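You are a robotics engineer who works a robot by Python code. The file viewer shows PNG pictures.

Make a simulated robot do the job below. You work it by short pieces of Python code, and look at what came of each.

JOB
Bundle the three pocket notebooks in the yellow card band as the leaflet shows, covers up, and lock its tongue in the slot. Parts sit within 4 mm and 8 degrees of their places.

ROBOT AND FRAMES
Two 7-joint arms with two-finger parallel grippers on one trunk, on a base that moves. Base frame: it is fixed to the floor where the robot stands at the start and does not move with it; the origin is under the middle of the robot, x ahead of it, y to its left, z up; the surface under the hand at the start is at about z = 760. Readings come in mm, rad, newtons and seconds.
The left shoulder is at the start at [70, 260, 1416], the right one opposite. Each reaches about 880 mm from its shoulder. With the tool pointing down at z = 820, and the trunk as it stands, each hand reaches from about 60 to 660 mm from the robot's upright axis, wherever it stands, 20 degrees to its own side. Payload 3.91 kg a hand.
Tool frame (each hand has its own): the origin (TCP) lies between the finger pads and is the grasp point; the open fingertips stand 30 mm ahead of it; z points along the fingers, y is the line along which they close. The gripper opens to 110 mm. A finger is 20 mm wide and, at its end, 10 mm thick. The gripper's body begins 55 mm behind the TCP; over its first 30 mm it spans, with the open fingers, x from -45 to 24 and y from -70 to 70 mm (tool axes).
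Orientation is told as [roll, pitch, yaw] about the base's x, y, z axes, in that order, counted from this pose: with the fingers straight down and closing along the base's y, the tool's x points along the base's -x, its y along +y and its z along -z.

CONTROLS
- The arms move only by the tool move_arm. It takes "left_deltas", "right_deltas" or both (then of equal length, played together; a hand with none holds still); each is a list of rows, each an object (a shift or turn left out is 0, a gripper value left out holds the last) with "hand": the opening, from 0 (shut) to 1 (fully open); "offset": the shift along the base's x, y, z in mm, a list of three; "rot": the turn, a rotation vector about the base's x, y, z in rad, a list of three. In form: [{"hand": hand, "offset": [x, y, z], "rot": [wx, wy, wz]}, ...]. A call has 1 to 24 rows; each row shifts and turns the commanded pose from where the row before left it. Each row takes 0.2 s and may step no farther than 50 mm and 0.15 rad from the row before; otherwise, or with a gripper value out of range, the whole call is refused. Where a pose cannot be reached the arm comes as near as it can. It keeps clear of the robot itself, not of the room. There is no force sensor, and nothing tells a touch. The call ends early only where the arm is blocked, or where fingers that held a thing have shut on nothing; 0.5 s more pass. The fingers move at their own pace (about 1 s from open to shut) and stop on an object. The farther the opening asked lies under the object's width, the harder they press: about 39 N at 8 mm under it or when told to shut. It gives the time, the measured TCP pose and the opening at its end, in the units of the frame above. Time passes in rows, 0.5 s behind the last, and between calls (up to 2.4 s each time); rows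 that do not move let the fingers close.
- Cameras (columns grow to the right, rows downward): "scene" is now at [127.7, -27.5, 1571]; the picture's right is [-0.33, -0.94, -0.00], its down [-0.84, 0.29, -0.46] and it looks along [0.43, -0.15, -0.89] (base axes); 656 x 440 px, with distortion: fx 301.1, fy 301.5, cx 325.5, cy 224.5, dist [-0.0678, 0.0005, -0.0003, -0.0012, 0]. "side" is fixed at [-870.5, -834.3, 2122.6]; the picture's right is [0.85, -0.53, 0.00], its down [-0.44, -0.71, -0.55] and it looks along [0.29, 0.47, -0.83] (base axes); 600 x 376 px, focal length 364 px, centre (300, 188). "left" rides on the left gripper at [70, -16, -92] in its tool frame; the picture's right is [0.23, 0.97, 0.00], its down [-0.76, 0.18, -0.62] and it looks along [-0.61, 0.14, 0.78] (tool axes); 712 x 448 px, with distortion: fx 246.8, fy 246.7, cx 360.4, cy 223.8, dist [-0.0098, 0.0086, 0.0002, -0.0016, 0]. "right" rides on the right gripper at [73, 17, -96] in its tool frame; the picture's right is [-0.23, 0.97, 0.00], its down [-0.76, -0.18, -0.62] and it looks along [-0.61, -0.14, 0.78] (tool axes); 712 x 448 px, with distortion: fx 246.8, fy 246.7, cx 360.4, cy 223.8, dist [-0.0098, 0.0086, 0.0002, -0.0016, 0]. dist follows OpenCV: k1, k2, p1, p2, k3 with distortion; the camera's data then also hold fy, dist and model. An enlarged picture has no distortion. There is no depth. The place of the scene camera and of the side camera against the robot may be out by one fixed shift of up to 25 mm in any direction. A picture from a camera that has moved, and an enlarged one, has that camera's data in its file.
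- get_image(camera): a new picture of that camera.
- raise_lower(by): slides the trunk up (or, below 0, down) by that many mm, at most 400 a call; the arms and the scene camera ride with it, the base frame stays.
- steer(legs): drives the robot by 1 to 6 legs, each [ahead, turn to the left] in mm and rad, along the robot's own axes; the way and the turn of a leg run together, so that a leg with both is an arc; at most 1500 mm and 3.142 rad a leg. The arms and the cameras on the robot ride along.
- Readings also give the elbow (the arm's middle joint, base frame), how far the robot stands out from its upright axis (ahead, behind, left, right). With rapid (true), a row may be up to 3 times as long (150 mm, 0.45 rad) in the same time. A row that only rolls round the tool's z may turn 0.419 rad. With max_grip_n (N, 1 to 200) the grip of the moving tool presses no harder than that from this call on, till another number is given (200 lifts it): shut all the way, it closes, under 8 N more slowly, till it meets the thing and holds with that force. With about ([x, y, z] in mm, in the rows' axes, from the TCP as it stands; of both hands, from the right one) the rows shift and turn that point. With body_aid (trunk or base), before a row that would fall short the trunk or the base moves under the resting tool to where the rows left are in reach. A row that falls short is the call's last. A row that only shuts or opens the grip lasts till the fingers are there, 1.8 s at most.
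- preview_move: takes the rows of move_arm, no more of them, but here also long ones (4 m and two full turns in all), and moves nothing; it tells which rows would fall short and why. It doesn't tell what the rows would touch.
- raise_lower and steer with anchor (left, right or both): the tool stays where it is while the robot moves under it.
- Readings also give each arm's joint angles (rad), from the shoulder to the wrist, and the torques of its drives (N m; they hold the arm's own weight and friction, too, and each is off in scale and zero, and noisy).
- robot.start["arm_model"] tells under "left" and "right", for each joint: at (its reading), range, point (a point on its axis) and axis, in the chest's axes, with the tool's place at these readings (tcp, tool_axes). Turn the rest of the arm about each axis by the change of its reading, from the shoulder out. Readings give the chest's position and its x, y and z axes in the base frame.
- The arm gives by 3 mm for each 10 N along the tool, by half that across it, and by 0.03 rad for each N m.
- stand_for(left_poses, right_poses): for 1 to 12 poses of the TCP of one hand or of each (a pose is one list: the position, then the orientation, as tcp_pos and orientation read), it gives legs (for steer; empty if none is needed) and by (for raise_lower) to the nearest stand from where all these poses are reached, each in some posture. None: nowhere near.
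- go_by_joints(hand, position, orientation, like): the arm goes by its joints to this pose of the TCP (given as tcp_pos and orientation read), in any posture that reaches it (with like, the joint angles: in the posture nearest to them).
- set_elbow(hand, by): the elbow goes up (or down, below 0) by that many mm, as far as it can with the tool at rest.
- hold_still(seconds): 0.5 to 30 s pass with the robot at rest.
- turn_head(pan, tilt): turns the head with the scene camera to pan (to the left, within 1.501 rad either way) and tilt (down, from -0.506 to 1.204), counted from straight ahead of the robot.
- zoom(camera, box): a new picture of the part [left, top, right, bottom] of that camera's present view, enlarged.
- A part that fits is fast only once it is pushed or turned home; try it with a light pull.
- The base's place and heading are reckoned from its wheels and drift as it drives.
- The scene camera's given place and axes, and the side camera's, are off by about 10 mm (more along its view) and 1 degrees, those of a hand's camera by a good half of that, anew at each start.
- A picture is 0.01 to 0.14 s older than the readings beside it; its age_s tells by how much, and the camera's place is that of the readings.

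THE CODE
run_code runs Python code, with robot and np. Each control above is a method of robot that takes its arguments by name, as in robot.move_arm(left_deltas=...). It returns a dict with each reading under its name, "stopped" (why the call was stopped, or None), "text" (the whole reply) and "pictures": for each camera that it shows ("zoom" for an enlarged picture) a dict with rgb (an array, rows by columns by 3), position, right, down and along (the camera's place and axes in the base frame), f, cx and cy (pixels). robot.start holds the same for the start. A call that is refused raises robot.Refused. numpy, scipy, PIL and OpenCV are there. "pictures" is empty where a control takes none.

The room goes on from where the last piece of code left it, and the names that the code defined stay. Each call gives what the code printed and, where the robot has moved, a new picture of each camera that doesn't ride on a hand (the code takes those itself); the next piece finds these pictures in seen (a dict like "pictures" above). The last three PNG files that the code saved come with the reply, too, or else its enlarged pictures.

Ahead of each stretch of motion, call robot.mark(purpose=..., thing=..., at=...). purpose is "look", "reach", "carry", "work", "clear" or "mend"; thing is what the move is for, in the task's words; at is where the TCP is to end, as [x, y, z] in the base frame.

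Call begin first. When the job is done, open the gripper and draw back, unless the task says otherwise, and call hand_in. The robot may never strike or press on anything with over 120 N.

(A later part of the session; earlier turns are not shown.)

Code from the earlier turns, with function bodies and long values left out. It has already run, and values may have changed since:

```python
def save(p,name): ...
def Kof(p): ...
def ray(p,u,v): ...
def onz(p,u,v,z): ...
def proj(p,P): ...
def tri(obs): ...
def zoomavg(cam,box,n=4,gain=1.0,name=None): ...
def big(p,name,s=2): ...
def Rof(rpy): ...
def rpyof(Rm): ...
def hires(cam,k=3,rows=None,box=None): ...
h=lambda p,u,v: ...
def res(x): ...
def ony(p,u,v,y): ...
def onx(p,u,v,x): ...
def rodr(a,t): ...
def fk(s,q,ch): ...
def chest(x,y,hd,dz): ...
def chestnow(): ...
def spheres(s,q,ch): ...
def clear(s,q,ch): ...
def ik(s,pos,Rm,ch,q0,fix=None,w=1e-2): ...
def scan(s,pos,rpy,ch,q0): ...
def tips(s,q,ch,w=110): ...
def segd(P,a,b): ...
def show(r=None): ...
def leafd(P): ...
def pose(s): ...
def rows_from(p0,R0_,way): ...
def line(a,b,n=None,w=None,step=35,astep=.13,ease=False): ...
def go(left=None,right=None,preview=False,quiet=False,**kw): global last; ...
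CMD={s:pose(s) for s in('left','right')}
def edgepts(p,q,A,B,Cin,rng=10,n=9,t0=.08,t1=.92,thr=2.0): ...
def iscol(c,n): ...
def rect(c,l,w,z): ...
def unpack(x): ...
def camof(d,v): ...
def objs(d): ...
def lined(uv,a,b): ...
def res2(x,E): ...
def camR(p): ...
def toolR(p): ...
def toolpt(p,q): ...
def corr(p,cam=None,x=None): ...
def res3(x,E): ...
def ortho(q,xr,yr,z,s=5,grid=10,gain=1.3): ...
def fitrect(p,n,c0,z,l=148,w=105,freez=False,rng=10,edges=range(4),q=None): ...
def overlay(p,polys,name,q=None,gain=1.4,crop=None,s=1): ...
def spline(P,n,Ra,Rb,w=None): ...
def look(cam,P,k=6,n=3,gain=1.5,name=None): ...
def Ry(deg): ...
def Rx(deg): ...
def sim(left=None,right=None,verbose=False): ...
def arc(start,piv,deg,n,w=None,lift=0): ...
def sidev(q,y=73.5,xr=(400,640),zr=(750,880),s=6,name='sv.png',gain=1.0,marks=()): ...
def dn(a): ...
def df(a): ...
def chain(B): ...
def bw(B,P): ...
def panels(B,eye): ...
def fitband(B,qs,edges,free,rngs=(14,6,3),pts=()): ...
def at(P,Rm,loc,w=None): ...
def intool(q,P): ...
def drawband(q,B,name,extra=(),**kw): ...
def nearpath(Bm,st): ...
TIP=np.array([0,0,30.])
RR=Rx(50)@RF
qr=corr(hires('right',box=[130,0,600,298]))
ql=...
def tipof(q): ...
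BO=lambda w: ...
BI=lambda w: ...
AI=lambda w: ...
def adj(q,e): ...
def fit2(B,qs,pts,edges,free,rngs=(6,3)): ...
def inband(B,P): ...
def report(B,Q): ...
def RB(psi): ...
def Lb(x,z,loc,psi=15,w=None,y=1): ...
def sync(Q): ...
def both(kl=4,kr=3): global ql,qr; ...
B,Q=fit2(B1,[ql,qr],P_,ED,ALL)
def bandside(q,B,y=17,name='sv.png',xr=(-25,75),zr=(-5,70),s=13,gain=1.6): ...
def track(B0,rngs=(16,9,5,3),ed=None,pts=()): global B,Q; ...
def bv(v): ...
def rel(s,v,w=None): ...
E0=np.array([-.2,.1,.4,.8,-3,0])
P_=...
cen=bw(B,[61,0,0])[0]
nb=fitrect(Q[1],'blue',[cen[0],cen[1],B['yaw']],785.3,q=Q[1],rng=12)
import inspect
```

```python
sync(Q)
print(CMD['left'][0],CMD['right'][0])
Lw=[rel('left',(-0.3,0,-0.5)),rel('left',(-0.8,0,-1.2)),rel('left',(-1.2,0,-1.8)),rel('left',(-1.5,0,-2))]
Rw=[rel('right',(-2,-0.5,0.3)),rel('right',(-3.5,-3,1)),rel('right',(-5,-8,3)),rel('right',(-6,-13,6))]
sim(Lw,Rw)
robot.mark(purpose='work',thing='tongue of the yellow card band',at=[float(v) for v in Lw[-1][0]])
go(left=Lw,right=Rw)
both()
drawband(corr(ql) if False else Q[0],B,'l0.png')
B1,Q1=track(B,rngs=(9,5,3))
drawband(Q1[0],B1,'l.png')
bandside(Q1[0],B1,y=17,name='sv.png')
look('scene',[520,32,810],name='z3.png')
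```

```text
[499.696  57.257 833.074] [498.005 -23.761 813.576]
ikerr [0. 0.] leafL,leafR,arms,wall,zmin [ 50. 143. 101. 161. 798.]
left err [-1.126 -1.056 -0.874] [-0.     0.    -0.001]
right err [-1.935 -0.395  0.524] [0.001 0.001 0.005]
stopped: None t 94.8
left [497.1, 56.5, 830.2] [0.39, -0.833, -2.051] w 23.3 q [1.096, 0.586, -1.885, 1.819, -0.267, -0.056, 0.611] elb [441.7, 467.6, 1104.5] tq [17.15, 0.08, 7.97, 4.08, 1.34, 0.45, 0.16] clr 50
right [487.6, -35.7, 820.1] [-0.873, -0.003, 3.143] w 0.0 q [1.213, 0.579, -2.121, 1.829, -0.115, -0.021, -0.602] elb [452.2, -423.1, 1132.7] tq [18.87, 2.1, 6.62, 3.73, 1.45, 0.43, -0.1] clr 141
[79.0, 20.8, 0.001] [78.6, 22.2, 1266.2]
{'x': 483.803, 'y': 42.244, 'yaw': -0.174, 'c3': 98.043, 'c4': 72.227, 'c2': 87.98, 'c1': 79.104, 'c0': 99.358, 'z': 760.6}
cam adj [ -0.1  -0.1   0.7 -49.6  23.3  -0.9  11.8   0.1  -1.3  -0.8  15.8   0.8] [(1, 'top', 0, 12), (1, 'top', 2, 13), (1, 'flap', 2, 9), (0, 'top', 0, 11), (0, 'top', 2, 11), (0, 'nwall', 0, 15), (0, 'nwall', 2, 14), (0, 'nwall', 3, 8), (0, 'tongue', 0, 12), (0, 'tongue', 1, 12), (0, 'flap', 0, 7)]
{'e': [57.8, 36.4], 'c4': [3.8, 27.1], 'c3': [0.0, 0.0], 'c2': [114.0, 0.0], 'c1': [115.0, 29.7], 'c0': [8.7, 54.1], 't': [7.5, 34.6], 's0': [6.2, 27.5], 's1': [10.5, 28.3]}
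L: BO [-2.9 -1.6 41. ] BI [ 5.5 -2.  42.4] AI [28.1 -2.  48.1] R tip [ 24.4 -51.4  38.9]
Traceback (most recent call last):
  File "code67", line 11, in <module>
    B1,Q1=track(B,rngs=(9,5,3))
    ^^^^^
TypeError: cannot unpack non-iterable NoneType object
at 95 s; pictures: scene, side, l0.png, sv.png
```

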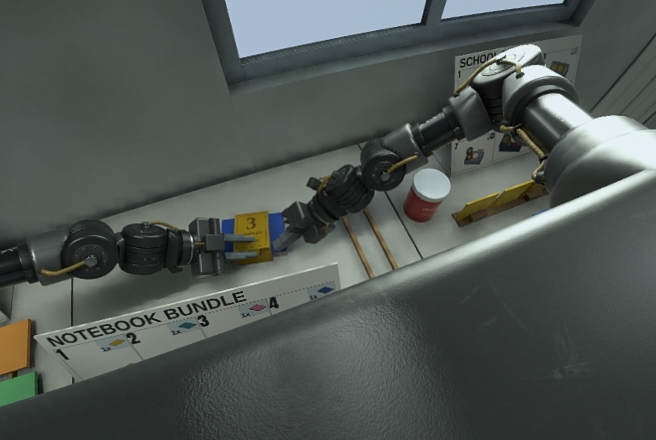

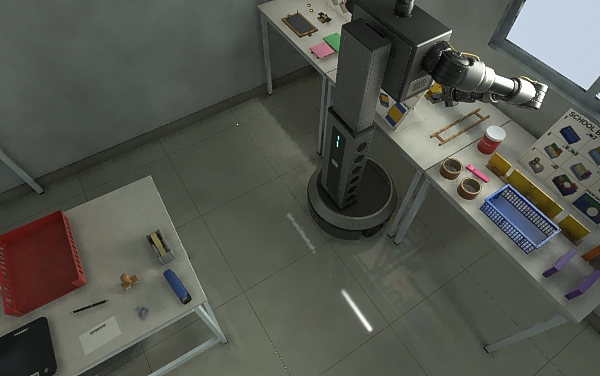

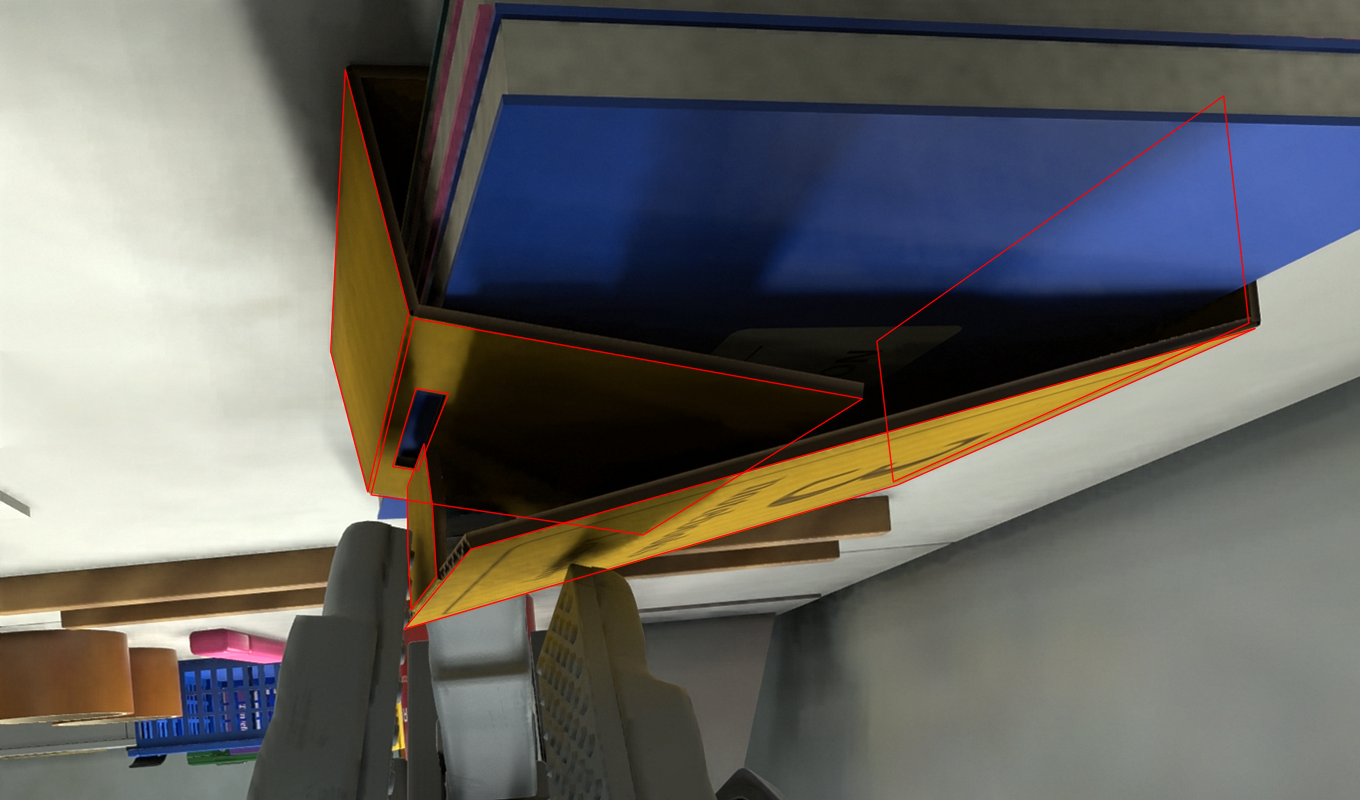

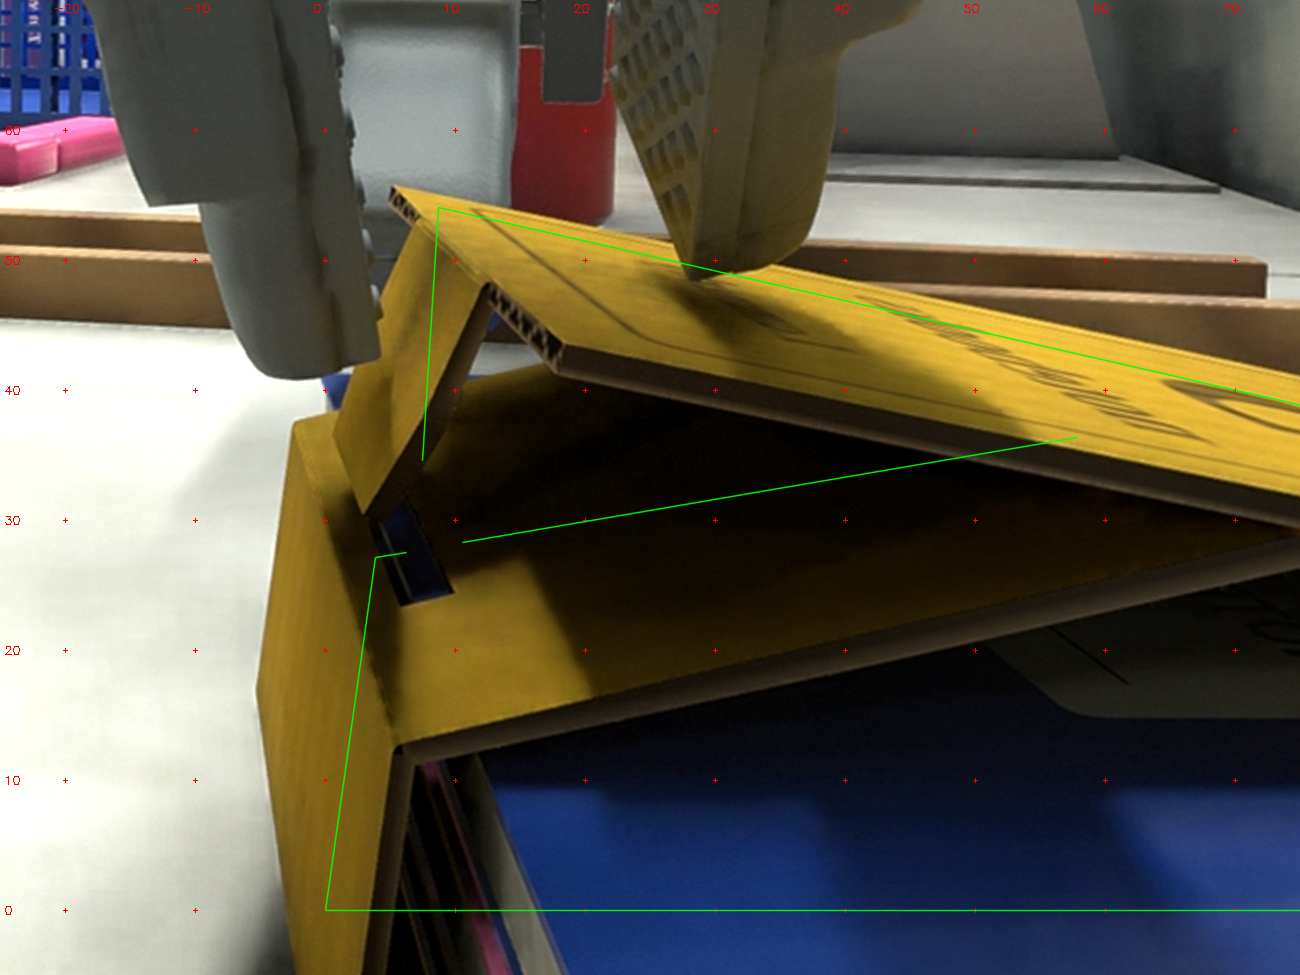

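```python
B0={'x':484.32,'y':43.23,'yaw':-0.2006,'c3':99.97,'c4':69.1,'c2':87.79,'c1':79.83,'c0':103.98,'z':760.6}
drawband(adj(ql,E0),B0,'l.png')
drawband(qr,B0,'r.png')
look('scene',[520,32,810],name='z3.png')
print(E0)
```

```text
[-0.2  0.1  0.4  0.8 -3.   0. ]
at 95 s; pictures: l.png, r.png, z3.png
```

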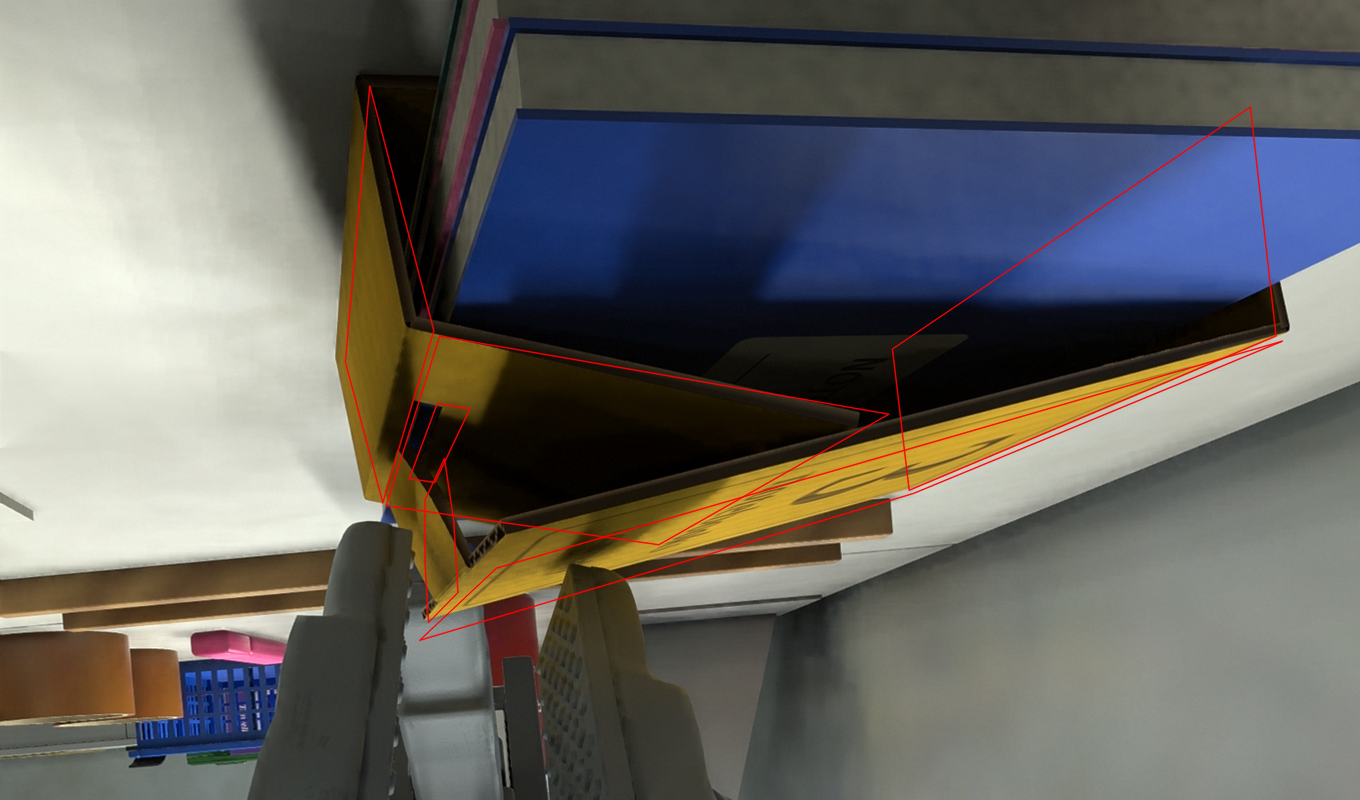

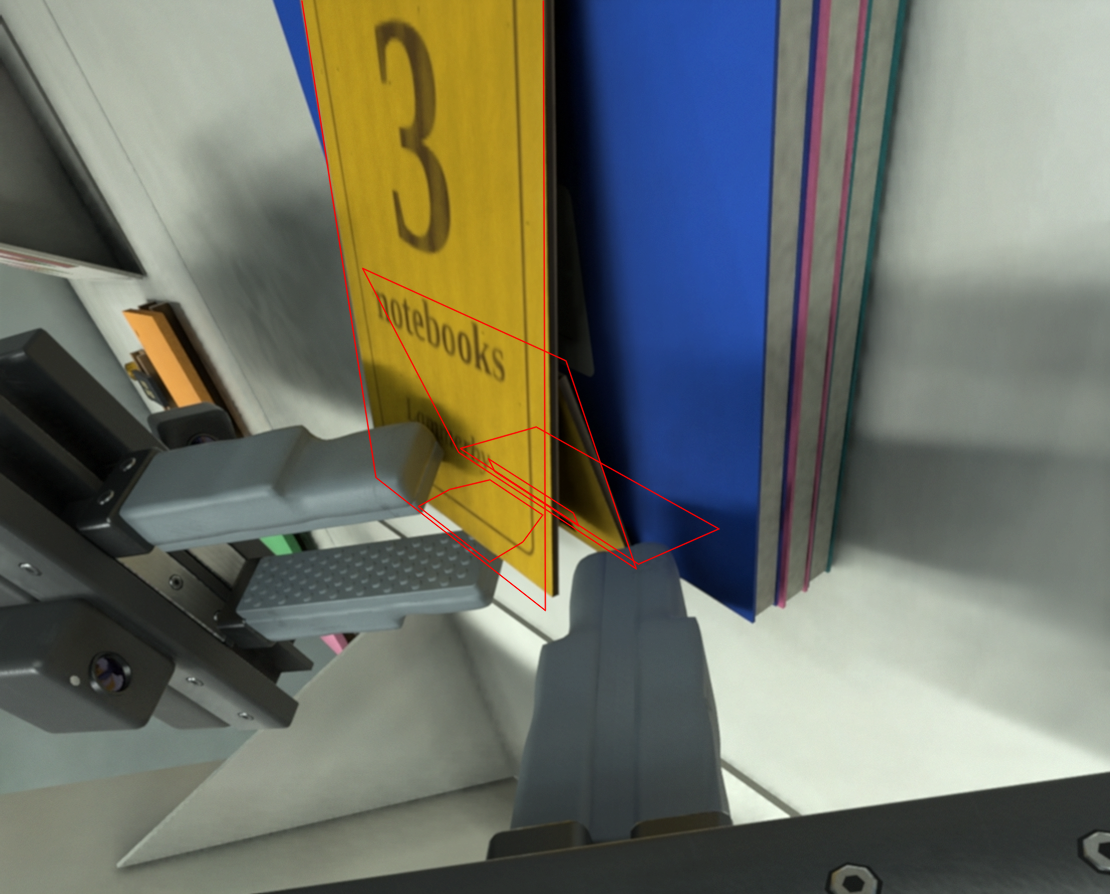

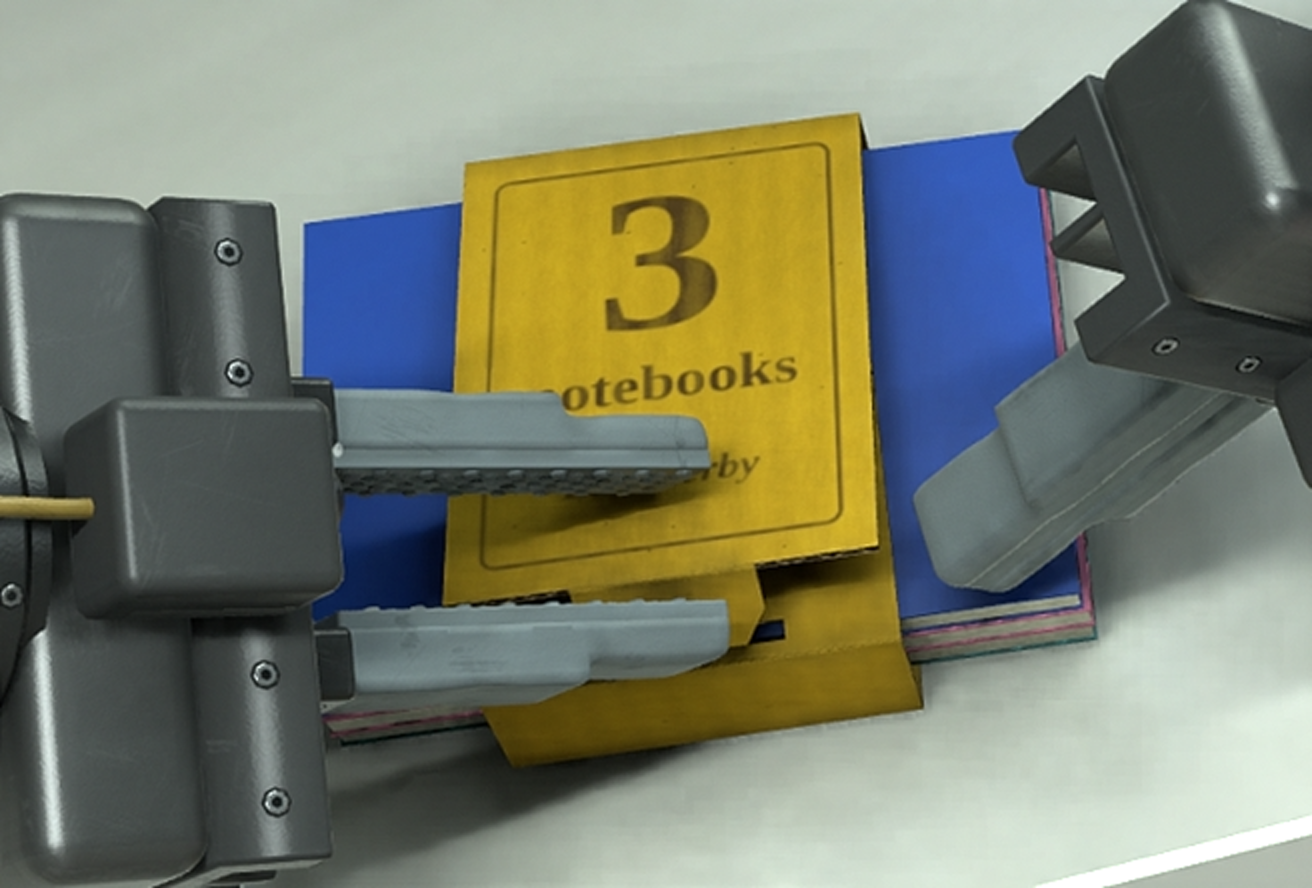

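```python
Bi=dict(B0); Bi.update(c3=96,c4=73,c2=81,c1=88,c0=75)
track(Bi,rngs=(5,3),pts=[(0,'nwall',0,(357,76)),(0,'nwall',1,(406,326)),(0,'nwall',3,(336,357)),(0,'nwall',2,(365,497)),(0,'top',1,(505,533)),(0,'top',2,(424,621)),(0,'top',0,(1288,332)),(0,'tongue',0,(469,567)),(0,'tongue',2,(398,451)),(1,'top',2,(553,597))])
drawband(Q[0],B,'l.png')
drawband(Q[1],B,'r.png')
bandside(Q[0],B,y=12,name='sv.png',xr=(-15,45),zr=(15,60),s=22,gain=2.2)
```

```text
{'x': 482.743, 'y': 43.255, 'yaw': -0.205, 'c3': 96.714, 'c4': 73.045, 'c2': 80.739, 'c1': 88.181, 'c0': 78.324, 'z': 760.6}
cam adj [-0.1  0.2  1.4  0.2 -3.2 -0.3  0.1 -0.2 -0.5 -1.7  0.5  0.2] [(1, 'top', 0, 13), (1, 'top', 2, 14), (1, 'flap', 2, 5), (0, 'top', 0, 15), (0, 'top', 2, 15), (0, 'nwall', 0, 15), (0, 'nwall', 2, 15), (0, 'nwall', 3, 15), (0, 'tongue', 0, 15), (0, 'tongue', 1, 15), (0, 'flap', 0, 10)]
pt res [-3  2 -1 -1 -1  0 -1  2  1  1  0 -1  1  0 -3 -1 -2 -4 -1  4]
{'e': [57.1, 37.0], 'c4': [3.2, 27.2], 'c3': [0.0, 0.0], 'c2': [114.0, 0.0], 'c1': [118.8, 29.3], 'c0': [11.7, 50.3], 't': [4.2, 32.3], 's0': [5.6, 27.6], 's1': [9.9, 28.4]}
L: BO [-1.1 -0.5 40.5] BI [ 7.2 -0.8 42.2] AI [29.7 -0.4 48.2] R tip [ 16.1 -54.   39.6]
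at 95 s; pictures: l.png, r.png, sv.png
```

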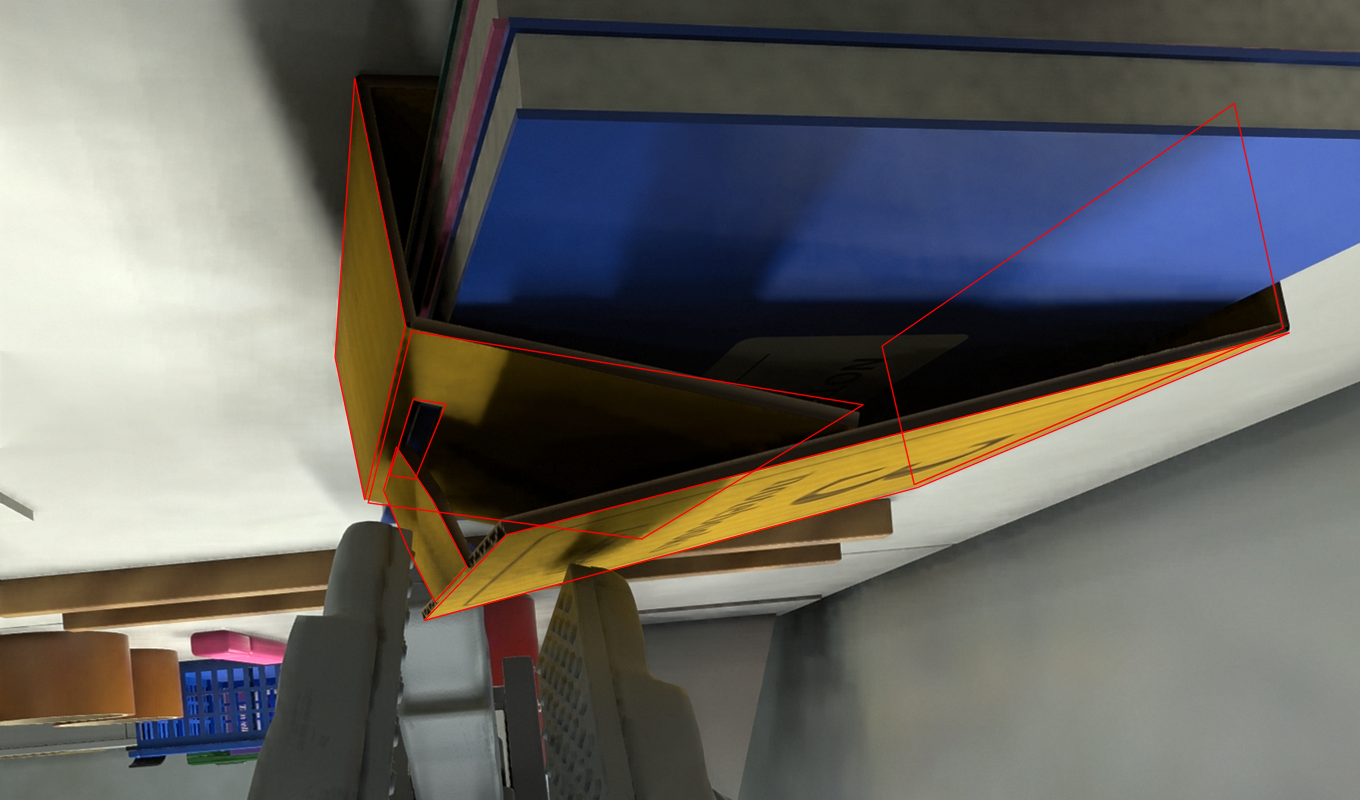

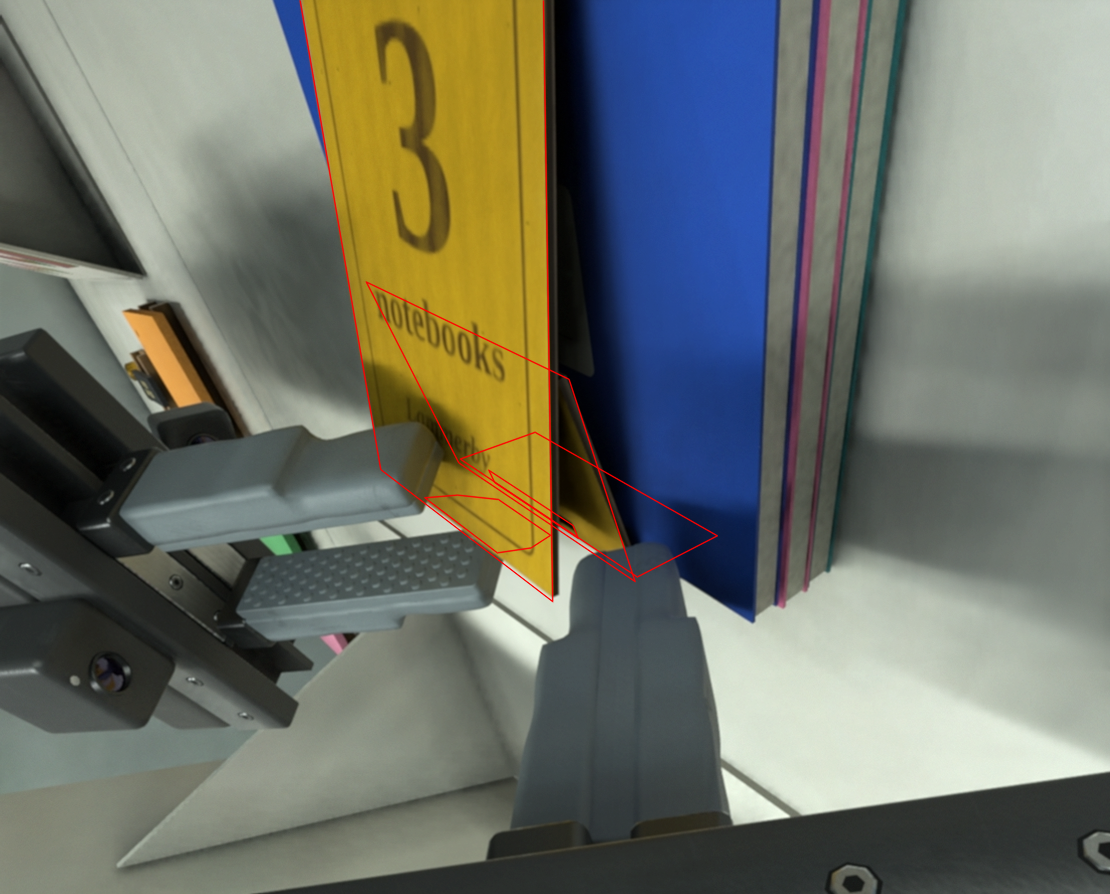

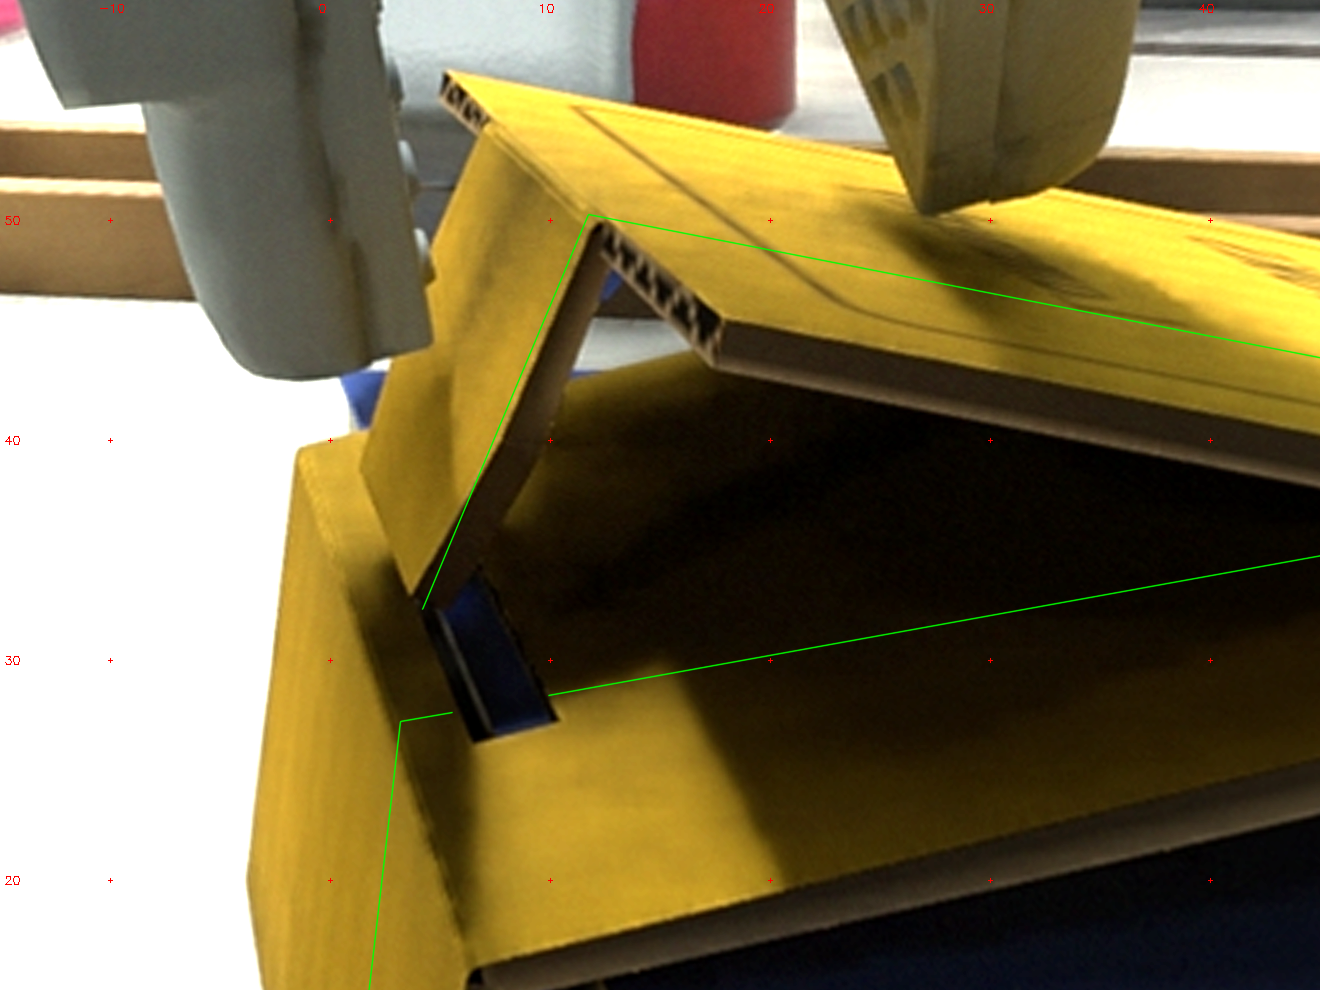

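```python
sync(Q)
Bp=dict(B)
Lw=[rel('left',(1.2,0.3,-0.5)),rel('left',(2.3,0.5,-1.3)),rel('left',(3.0,0.6,-2.2))]
robot.mark(purpose='work',thing='tongue of the yellow card band',at=[float(v) for v in Lw[-1][0]])
go(left=Lw)
both()
drawband(adj(ql,E0),Bp,'l.png')
bandside(adj(ql,E0),Bp,y=12,name='sv.png',xr=(-15,45),zr=(15,60),s=22,gain=2.2)
look('scene',[520,32,810],name='z3.png')
```

```text
left err [ 0.52   0.762 -1.085] [0.001 0.003 0.001]
stopped: None t 95.8
left [500.6, 57.4, 828.3] [0.39, -0.833, -2.051] w 23.4 q [1.094, 0.581, -1.883, 1.799, -0.267, -0.044, 0.607] elb [439.3, 465.3, 1103.5] tq [16.96, -0.3, 7.89, 4.11, 1.47, 0.51, 0.13] clr 52
right [488.1, -35.8, 820.2] [-0.873, -0.003, 3.141] w 0.0 q [1.213, 0.579, -2.121, 1.827, -0.115, -0.021, -0.602] elb [452.2, -423.1, 1132.7] tq [18.44, 1.44, 6.47, 3.95, 1.53, 0.31, -0.06] clr 142
[79.0, 20.8, 0.001] [78.7, 22.3, 1266.3]
at 96 s; pictures: scene, side, l.png, sv.png, z3.png
```

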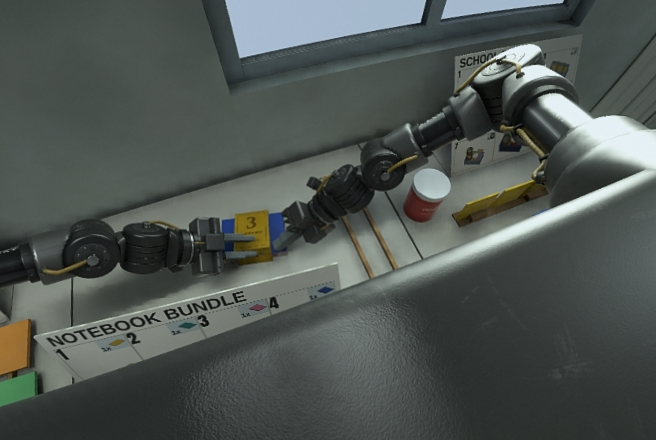

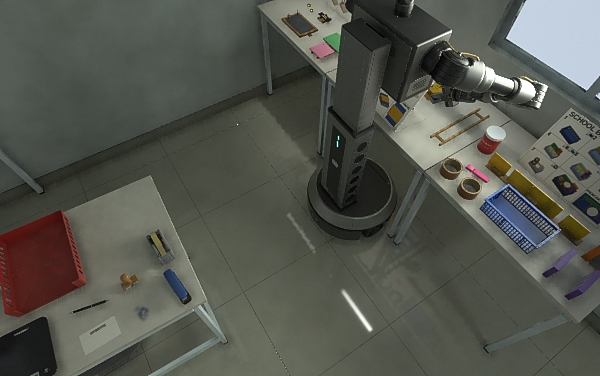

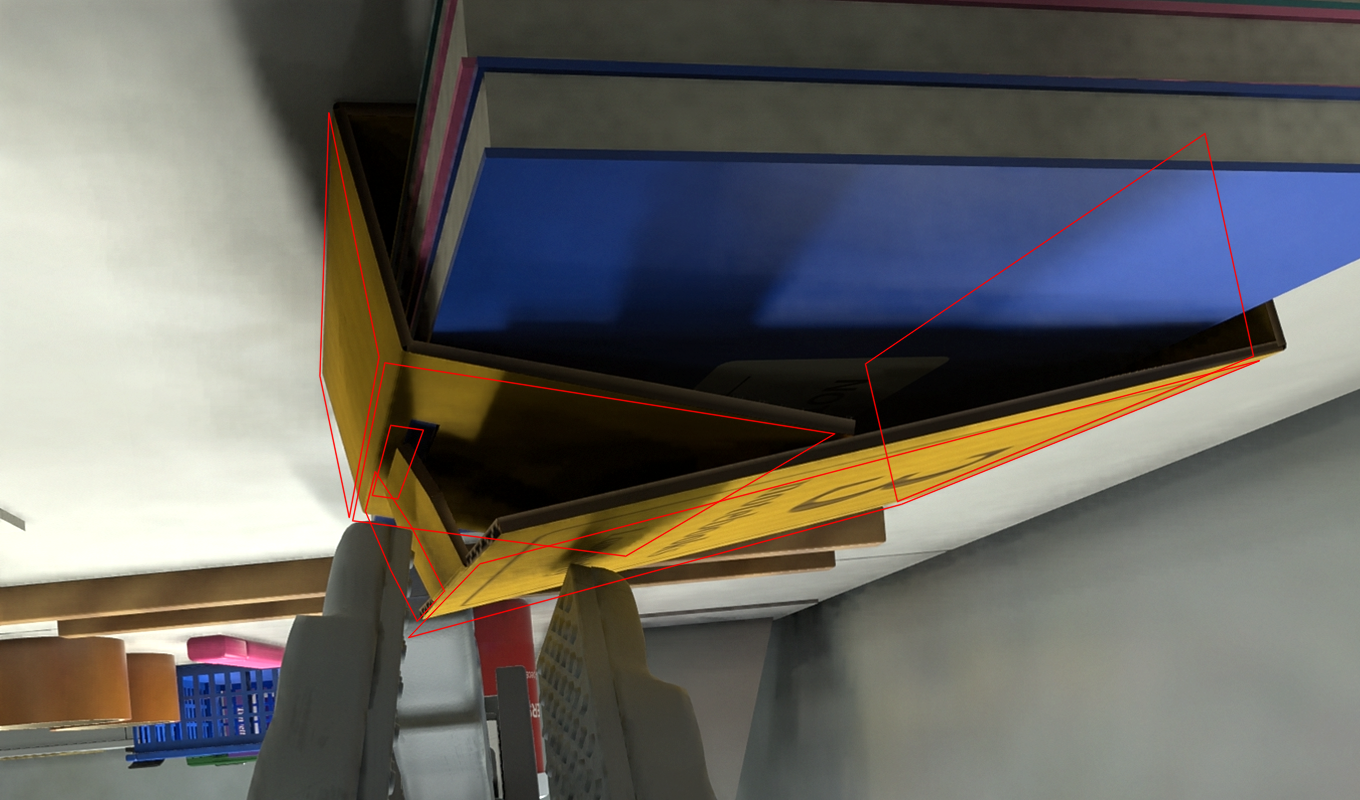

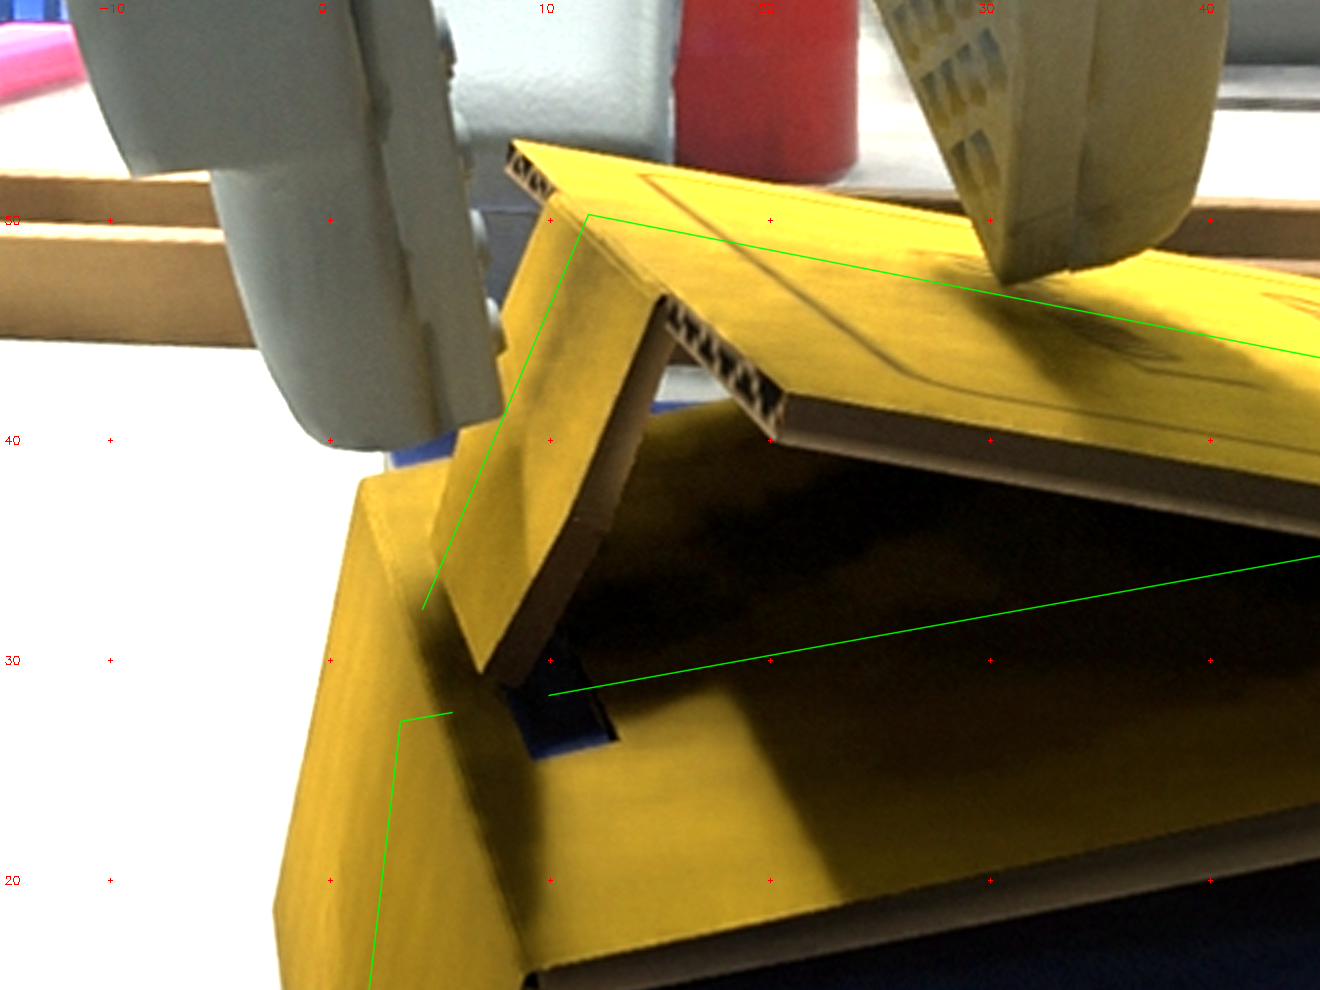

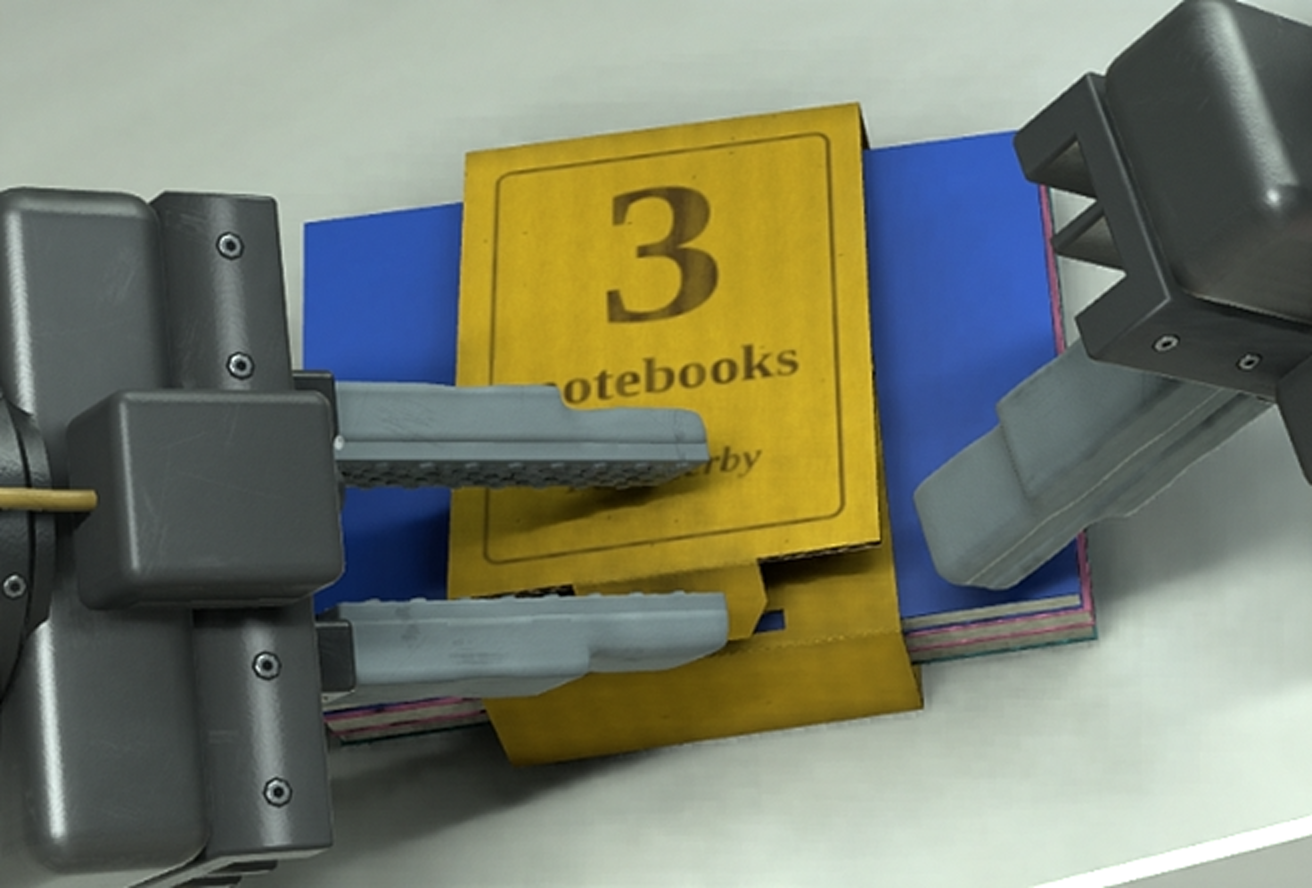

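```python
Bi=dict(Bp); Bi.update(c3=100,c4=71,c2=73,c1=97,c0=78)
track(Bi,rngs=(5,3),pts=[(0,'nwall',0,(333,104)),(0,'nwall',1,(402,350)),(0,'nwall',3,(323,372)),(0,'nwall',2,(360,510)),(0,'top',1,(501,531)),(0,'top',2,(421,621)),(0,'top',0,(1284,350)),(0,'tongue',0,(465,565)),(0,'tongue',2,(396,449)),(0,'flap',1,(855,432)),(0,'slot',0,(409,421))])
drawband(Q[0],B,'l.png')
bandside(Q[0],B,y=12,name='sv.png',xr=(-15,45),zr=(15,60),s=22,gain=2.2)
sync(Q)
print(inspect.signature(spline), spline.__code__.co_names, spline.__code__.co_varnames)
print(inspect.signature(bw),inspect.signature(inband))
# fingertip corners of R in band frame relative to tip centre
Rb=np.array([bv((1,0,0)),bv((0,1,0)),bv((0,0,1))])
for sx in (-10,10):
    for sy in (-8.5,8.5):
        print(sx,sy,Rb@(RR@np.array([sx,sy,0])))
```

```text
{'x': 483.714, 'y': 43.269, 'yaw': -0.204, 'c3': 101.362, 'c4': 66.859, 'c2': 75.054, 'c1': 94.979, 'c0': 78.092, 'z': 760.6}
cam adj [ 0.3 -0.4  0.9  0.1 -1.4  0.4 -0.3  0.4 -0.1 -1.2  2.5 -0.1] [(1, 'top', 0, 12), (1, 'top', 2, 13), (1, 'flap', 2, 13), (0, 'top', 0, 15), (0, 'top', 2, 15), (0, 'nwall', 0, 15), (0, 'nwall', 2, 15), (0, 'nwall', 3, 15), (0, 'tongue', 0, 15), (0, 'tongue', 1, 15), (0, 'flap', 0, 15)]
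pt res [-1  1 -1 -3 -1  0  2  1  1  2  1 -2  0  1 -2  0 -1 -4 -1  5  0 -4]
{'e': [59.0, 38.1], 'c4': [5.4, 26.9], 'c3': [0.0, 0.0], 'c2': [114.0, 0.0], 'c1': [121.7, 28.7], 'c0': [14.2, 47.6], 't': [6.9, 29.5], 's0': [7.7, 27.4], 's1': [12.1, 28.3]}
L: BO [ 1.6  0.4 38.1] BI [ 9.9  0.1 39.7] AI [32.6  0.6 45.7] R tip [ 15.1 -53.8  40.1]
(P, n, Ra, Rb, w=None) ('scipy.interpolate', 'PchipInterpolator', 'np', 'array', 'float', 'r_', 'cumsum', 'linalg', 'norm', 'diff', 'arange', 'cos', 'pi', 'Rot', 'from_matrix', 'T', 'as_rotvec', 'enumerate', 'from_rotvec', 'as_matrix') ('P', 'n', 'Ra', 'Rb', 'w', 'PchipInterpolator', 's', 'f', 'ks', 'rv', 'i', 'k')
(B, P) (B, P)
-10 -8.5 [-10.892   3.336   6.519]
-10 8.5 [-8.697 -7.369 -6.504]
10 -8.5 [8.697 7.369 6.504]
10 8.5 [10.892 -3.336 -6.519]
at 96 s; pictures: l.png, sv.png
```

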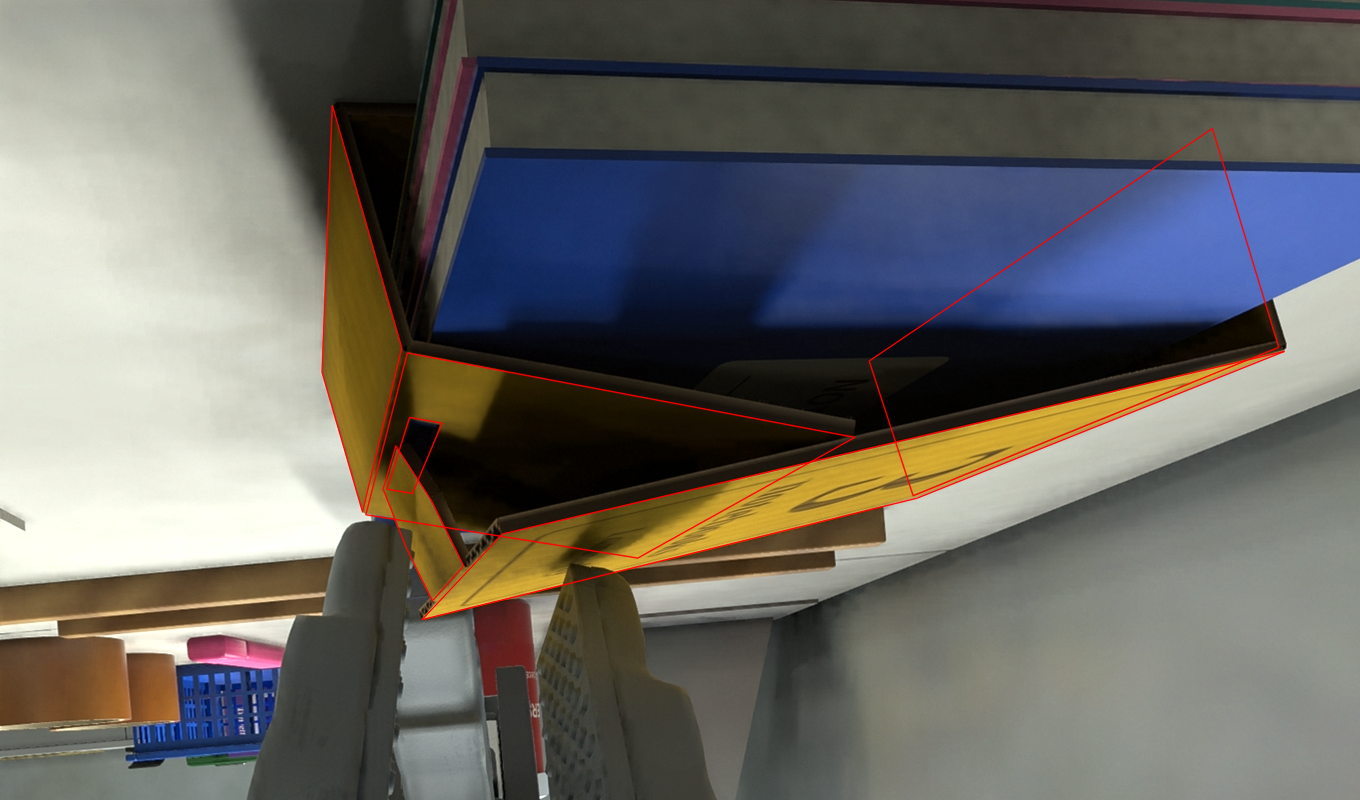

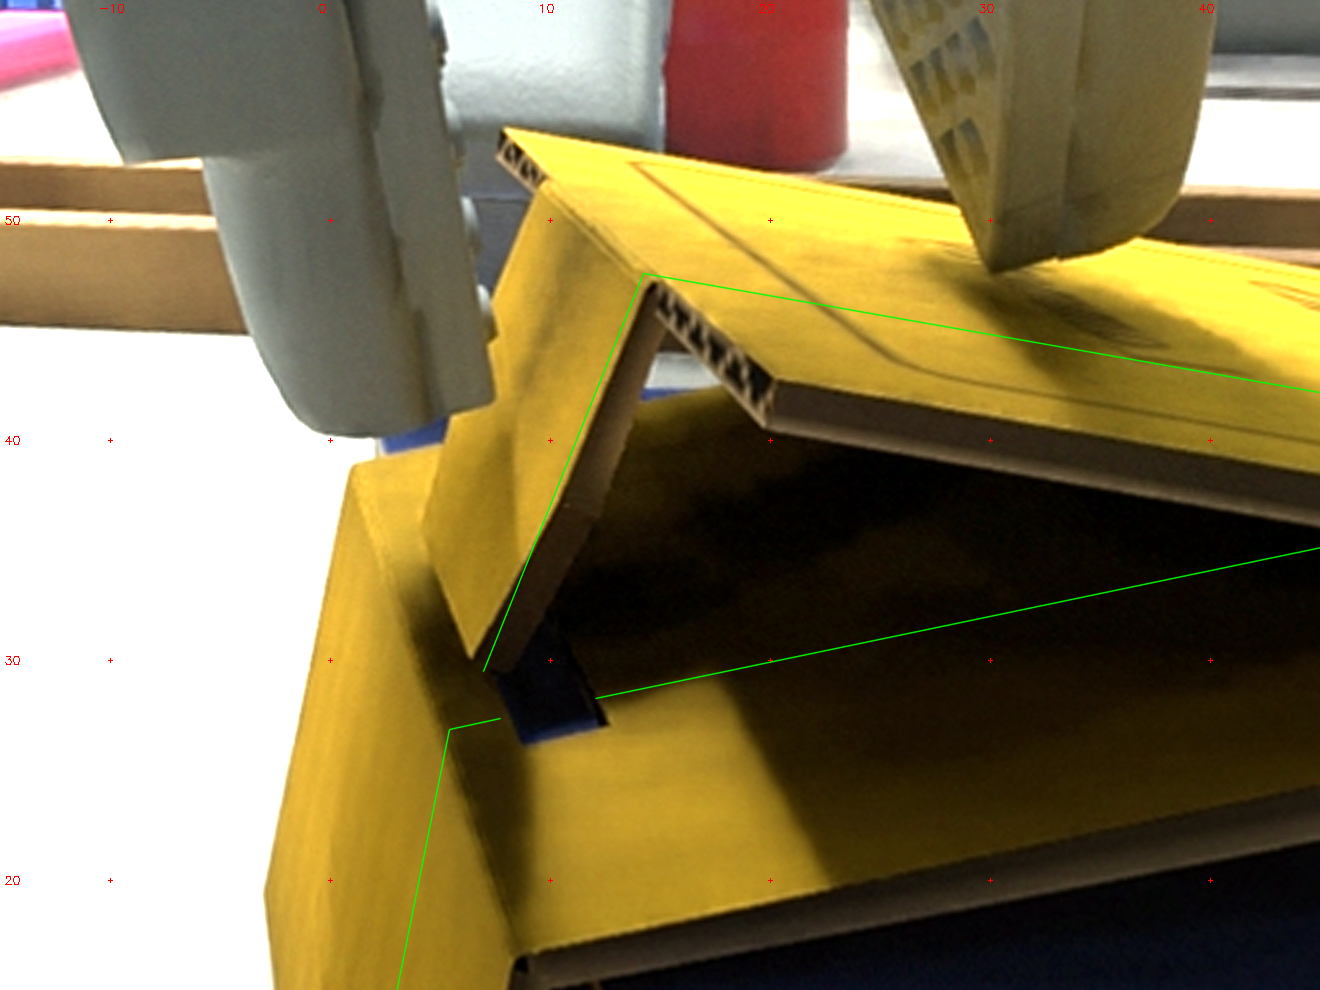

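```python
Rc=CMD['right'][1]
p0=CMD['right'][0]+Rc@TIP
P=[p0]+[bw(B,np.array(p,float)) for p in [(65,-60,45),(128,-60,42),(147,-45,34),(146,-15,26),(135,0,24)]]
P=[np.array(p).reshape(3)-RR@TIP for p in P]; P[0]=CMD['right'][0]
Rw=spline(P,11,Rc,RR)
for w in Rw: print(np.round(inband(B,w[0]+w[1]@TIP),1))
sim(None,Rw)
r=go(right=Rw,preview=True)
```

```text
[[ 22.2 -55.   41.2]]
[[ 34.7 -57.   43. ]]
[[ 51.9 -59.1  44.6]]
[[ 73.1 -60.5  44.9]]
[[ 97.5 -61.9  44.2]]
[[121.7 -61.1  42.6]]
[[142.9 -51.1  37.1]]
[[147.9 -34.3  30.3]]
[[146.2 -16.   26.2]]
[[140.4  -5.4  24.5]]
[[135.  -0.  24.]]
ikerr [0. 0.] leafL,leafR,arms,wall,zmin [ 52. 148.  94.  33. 788.]
at 96 s; pictures: scene, side
```

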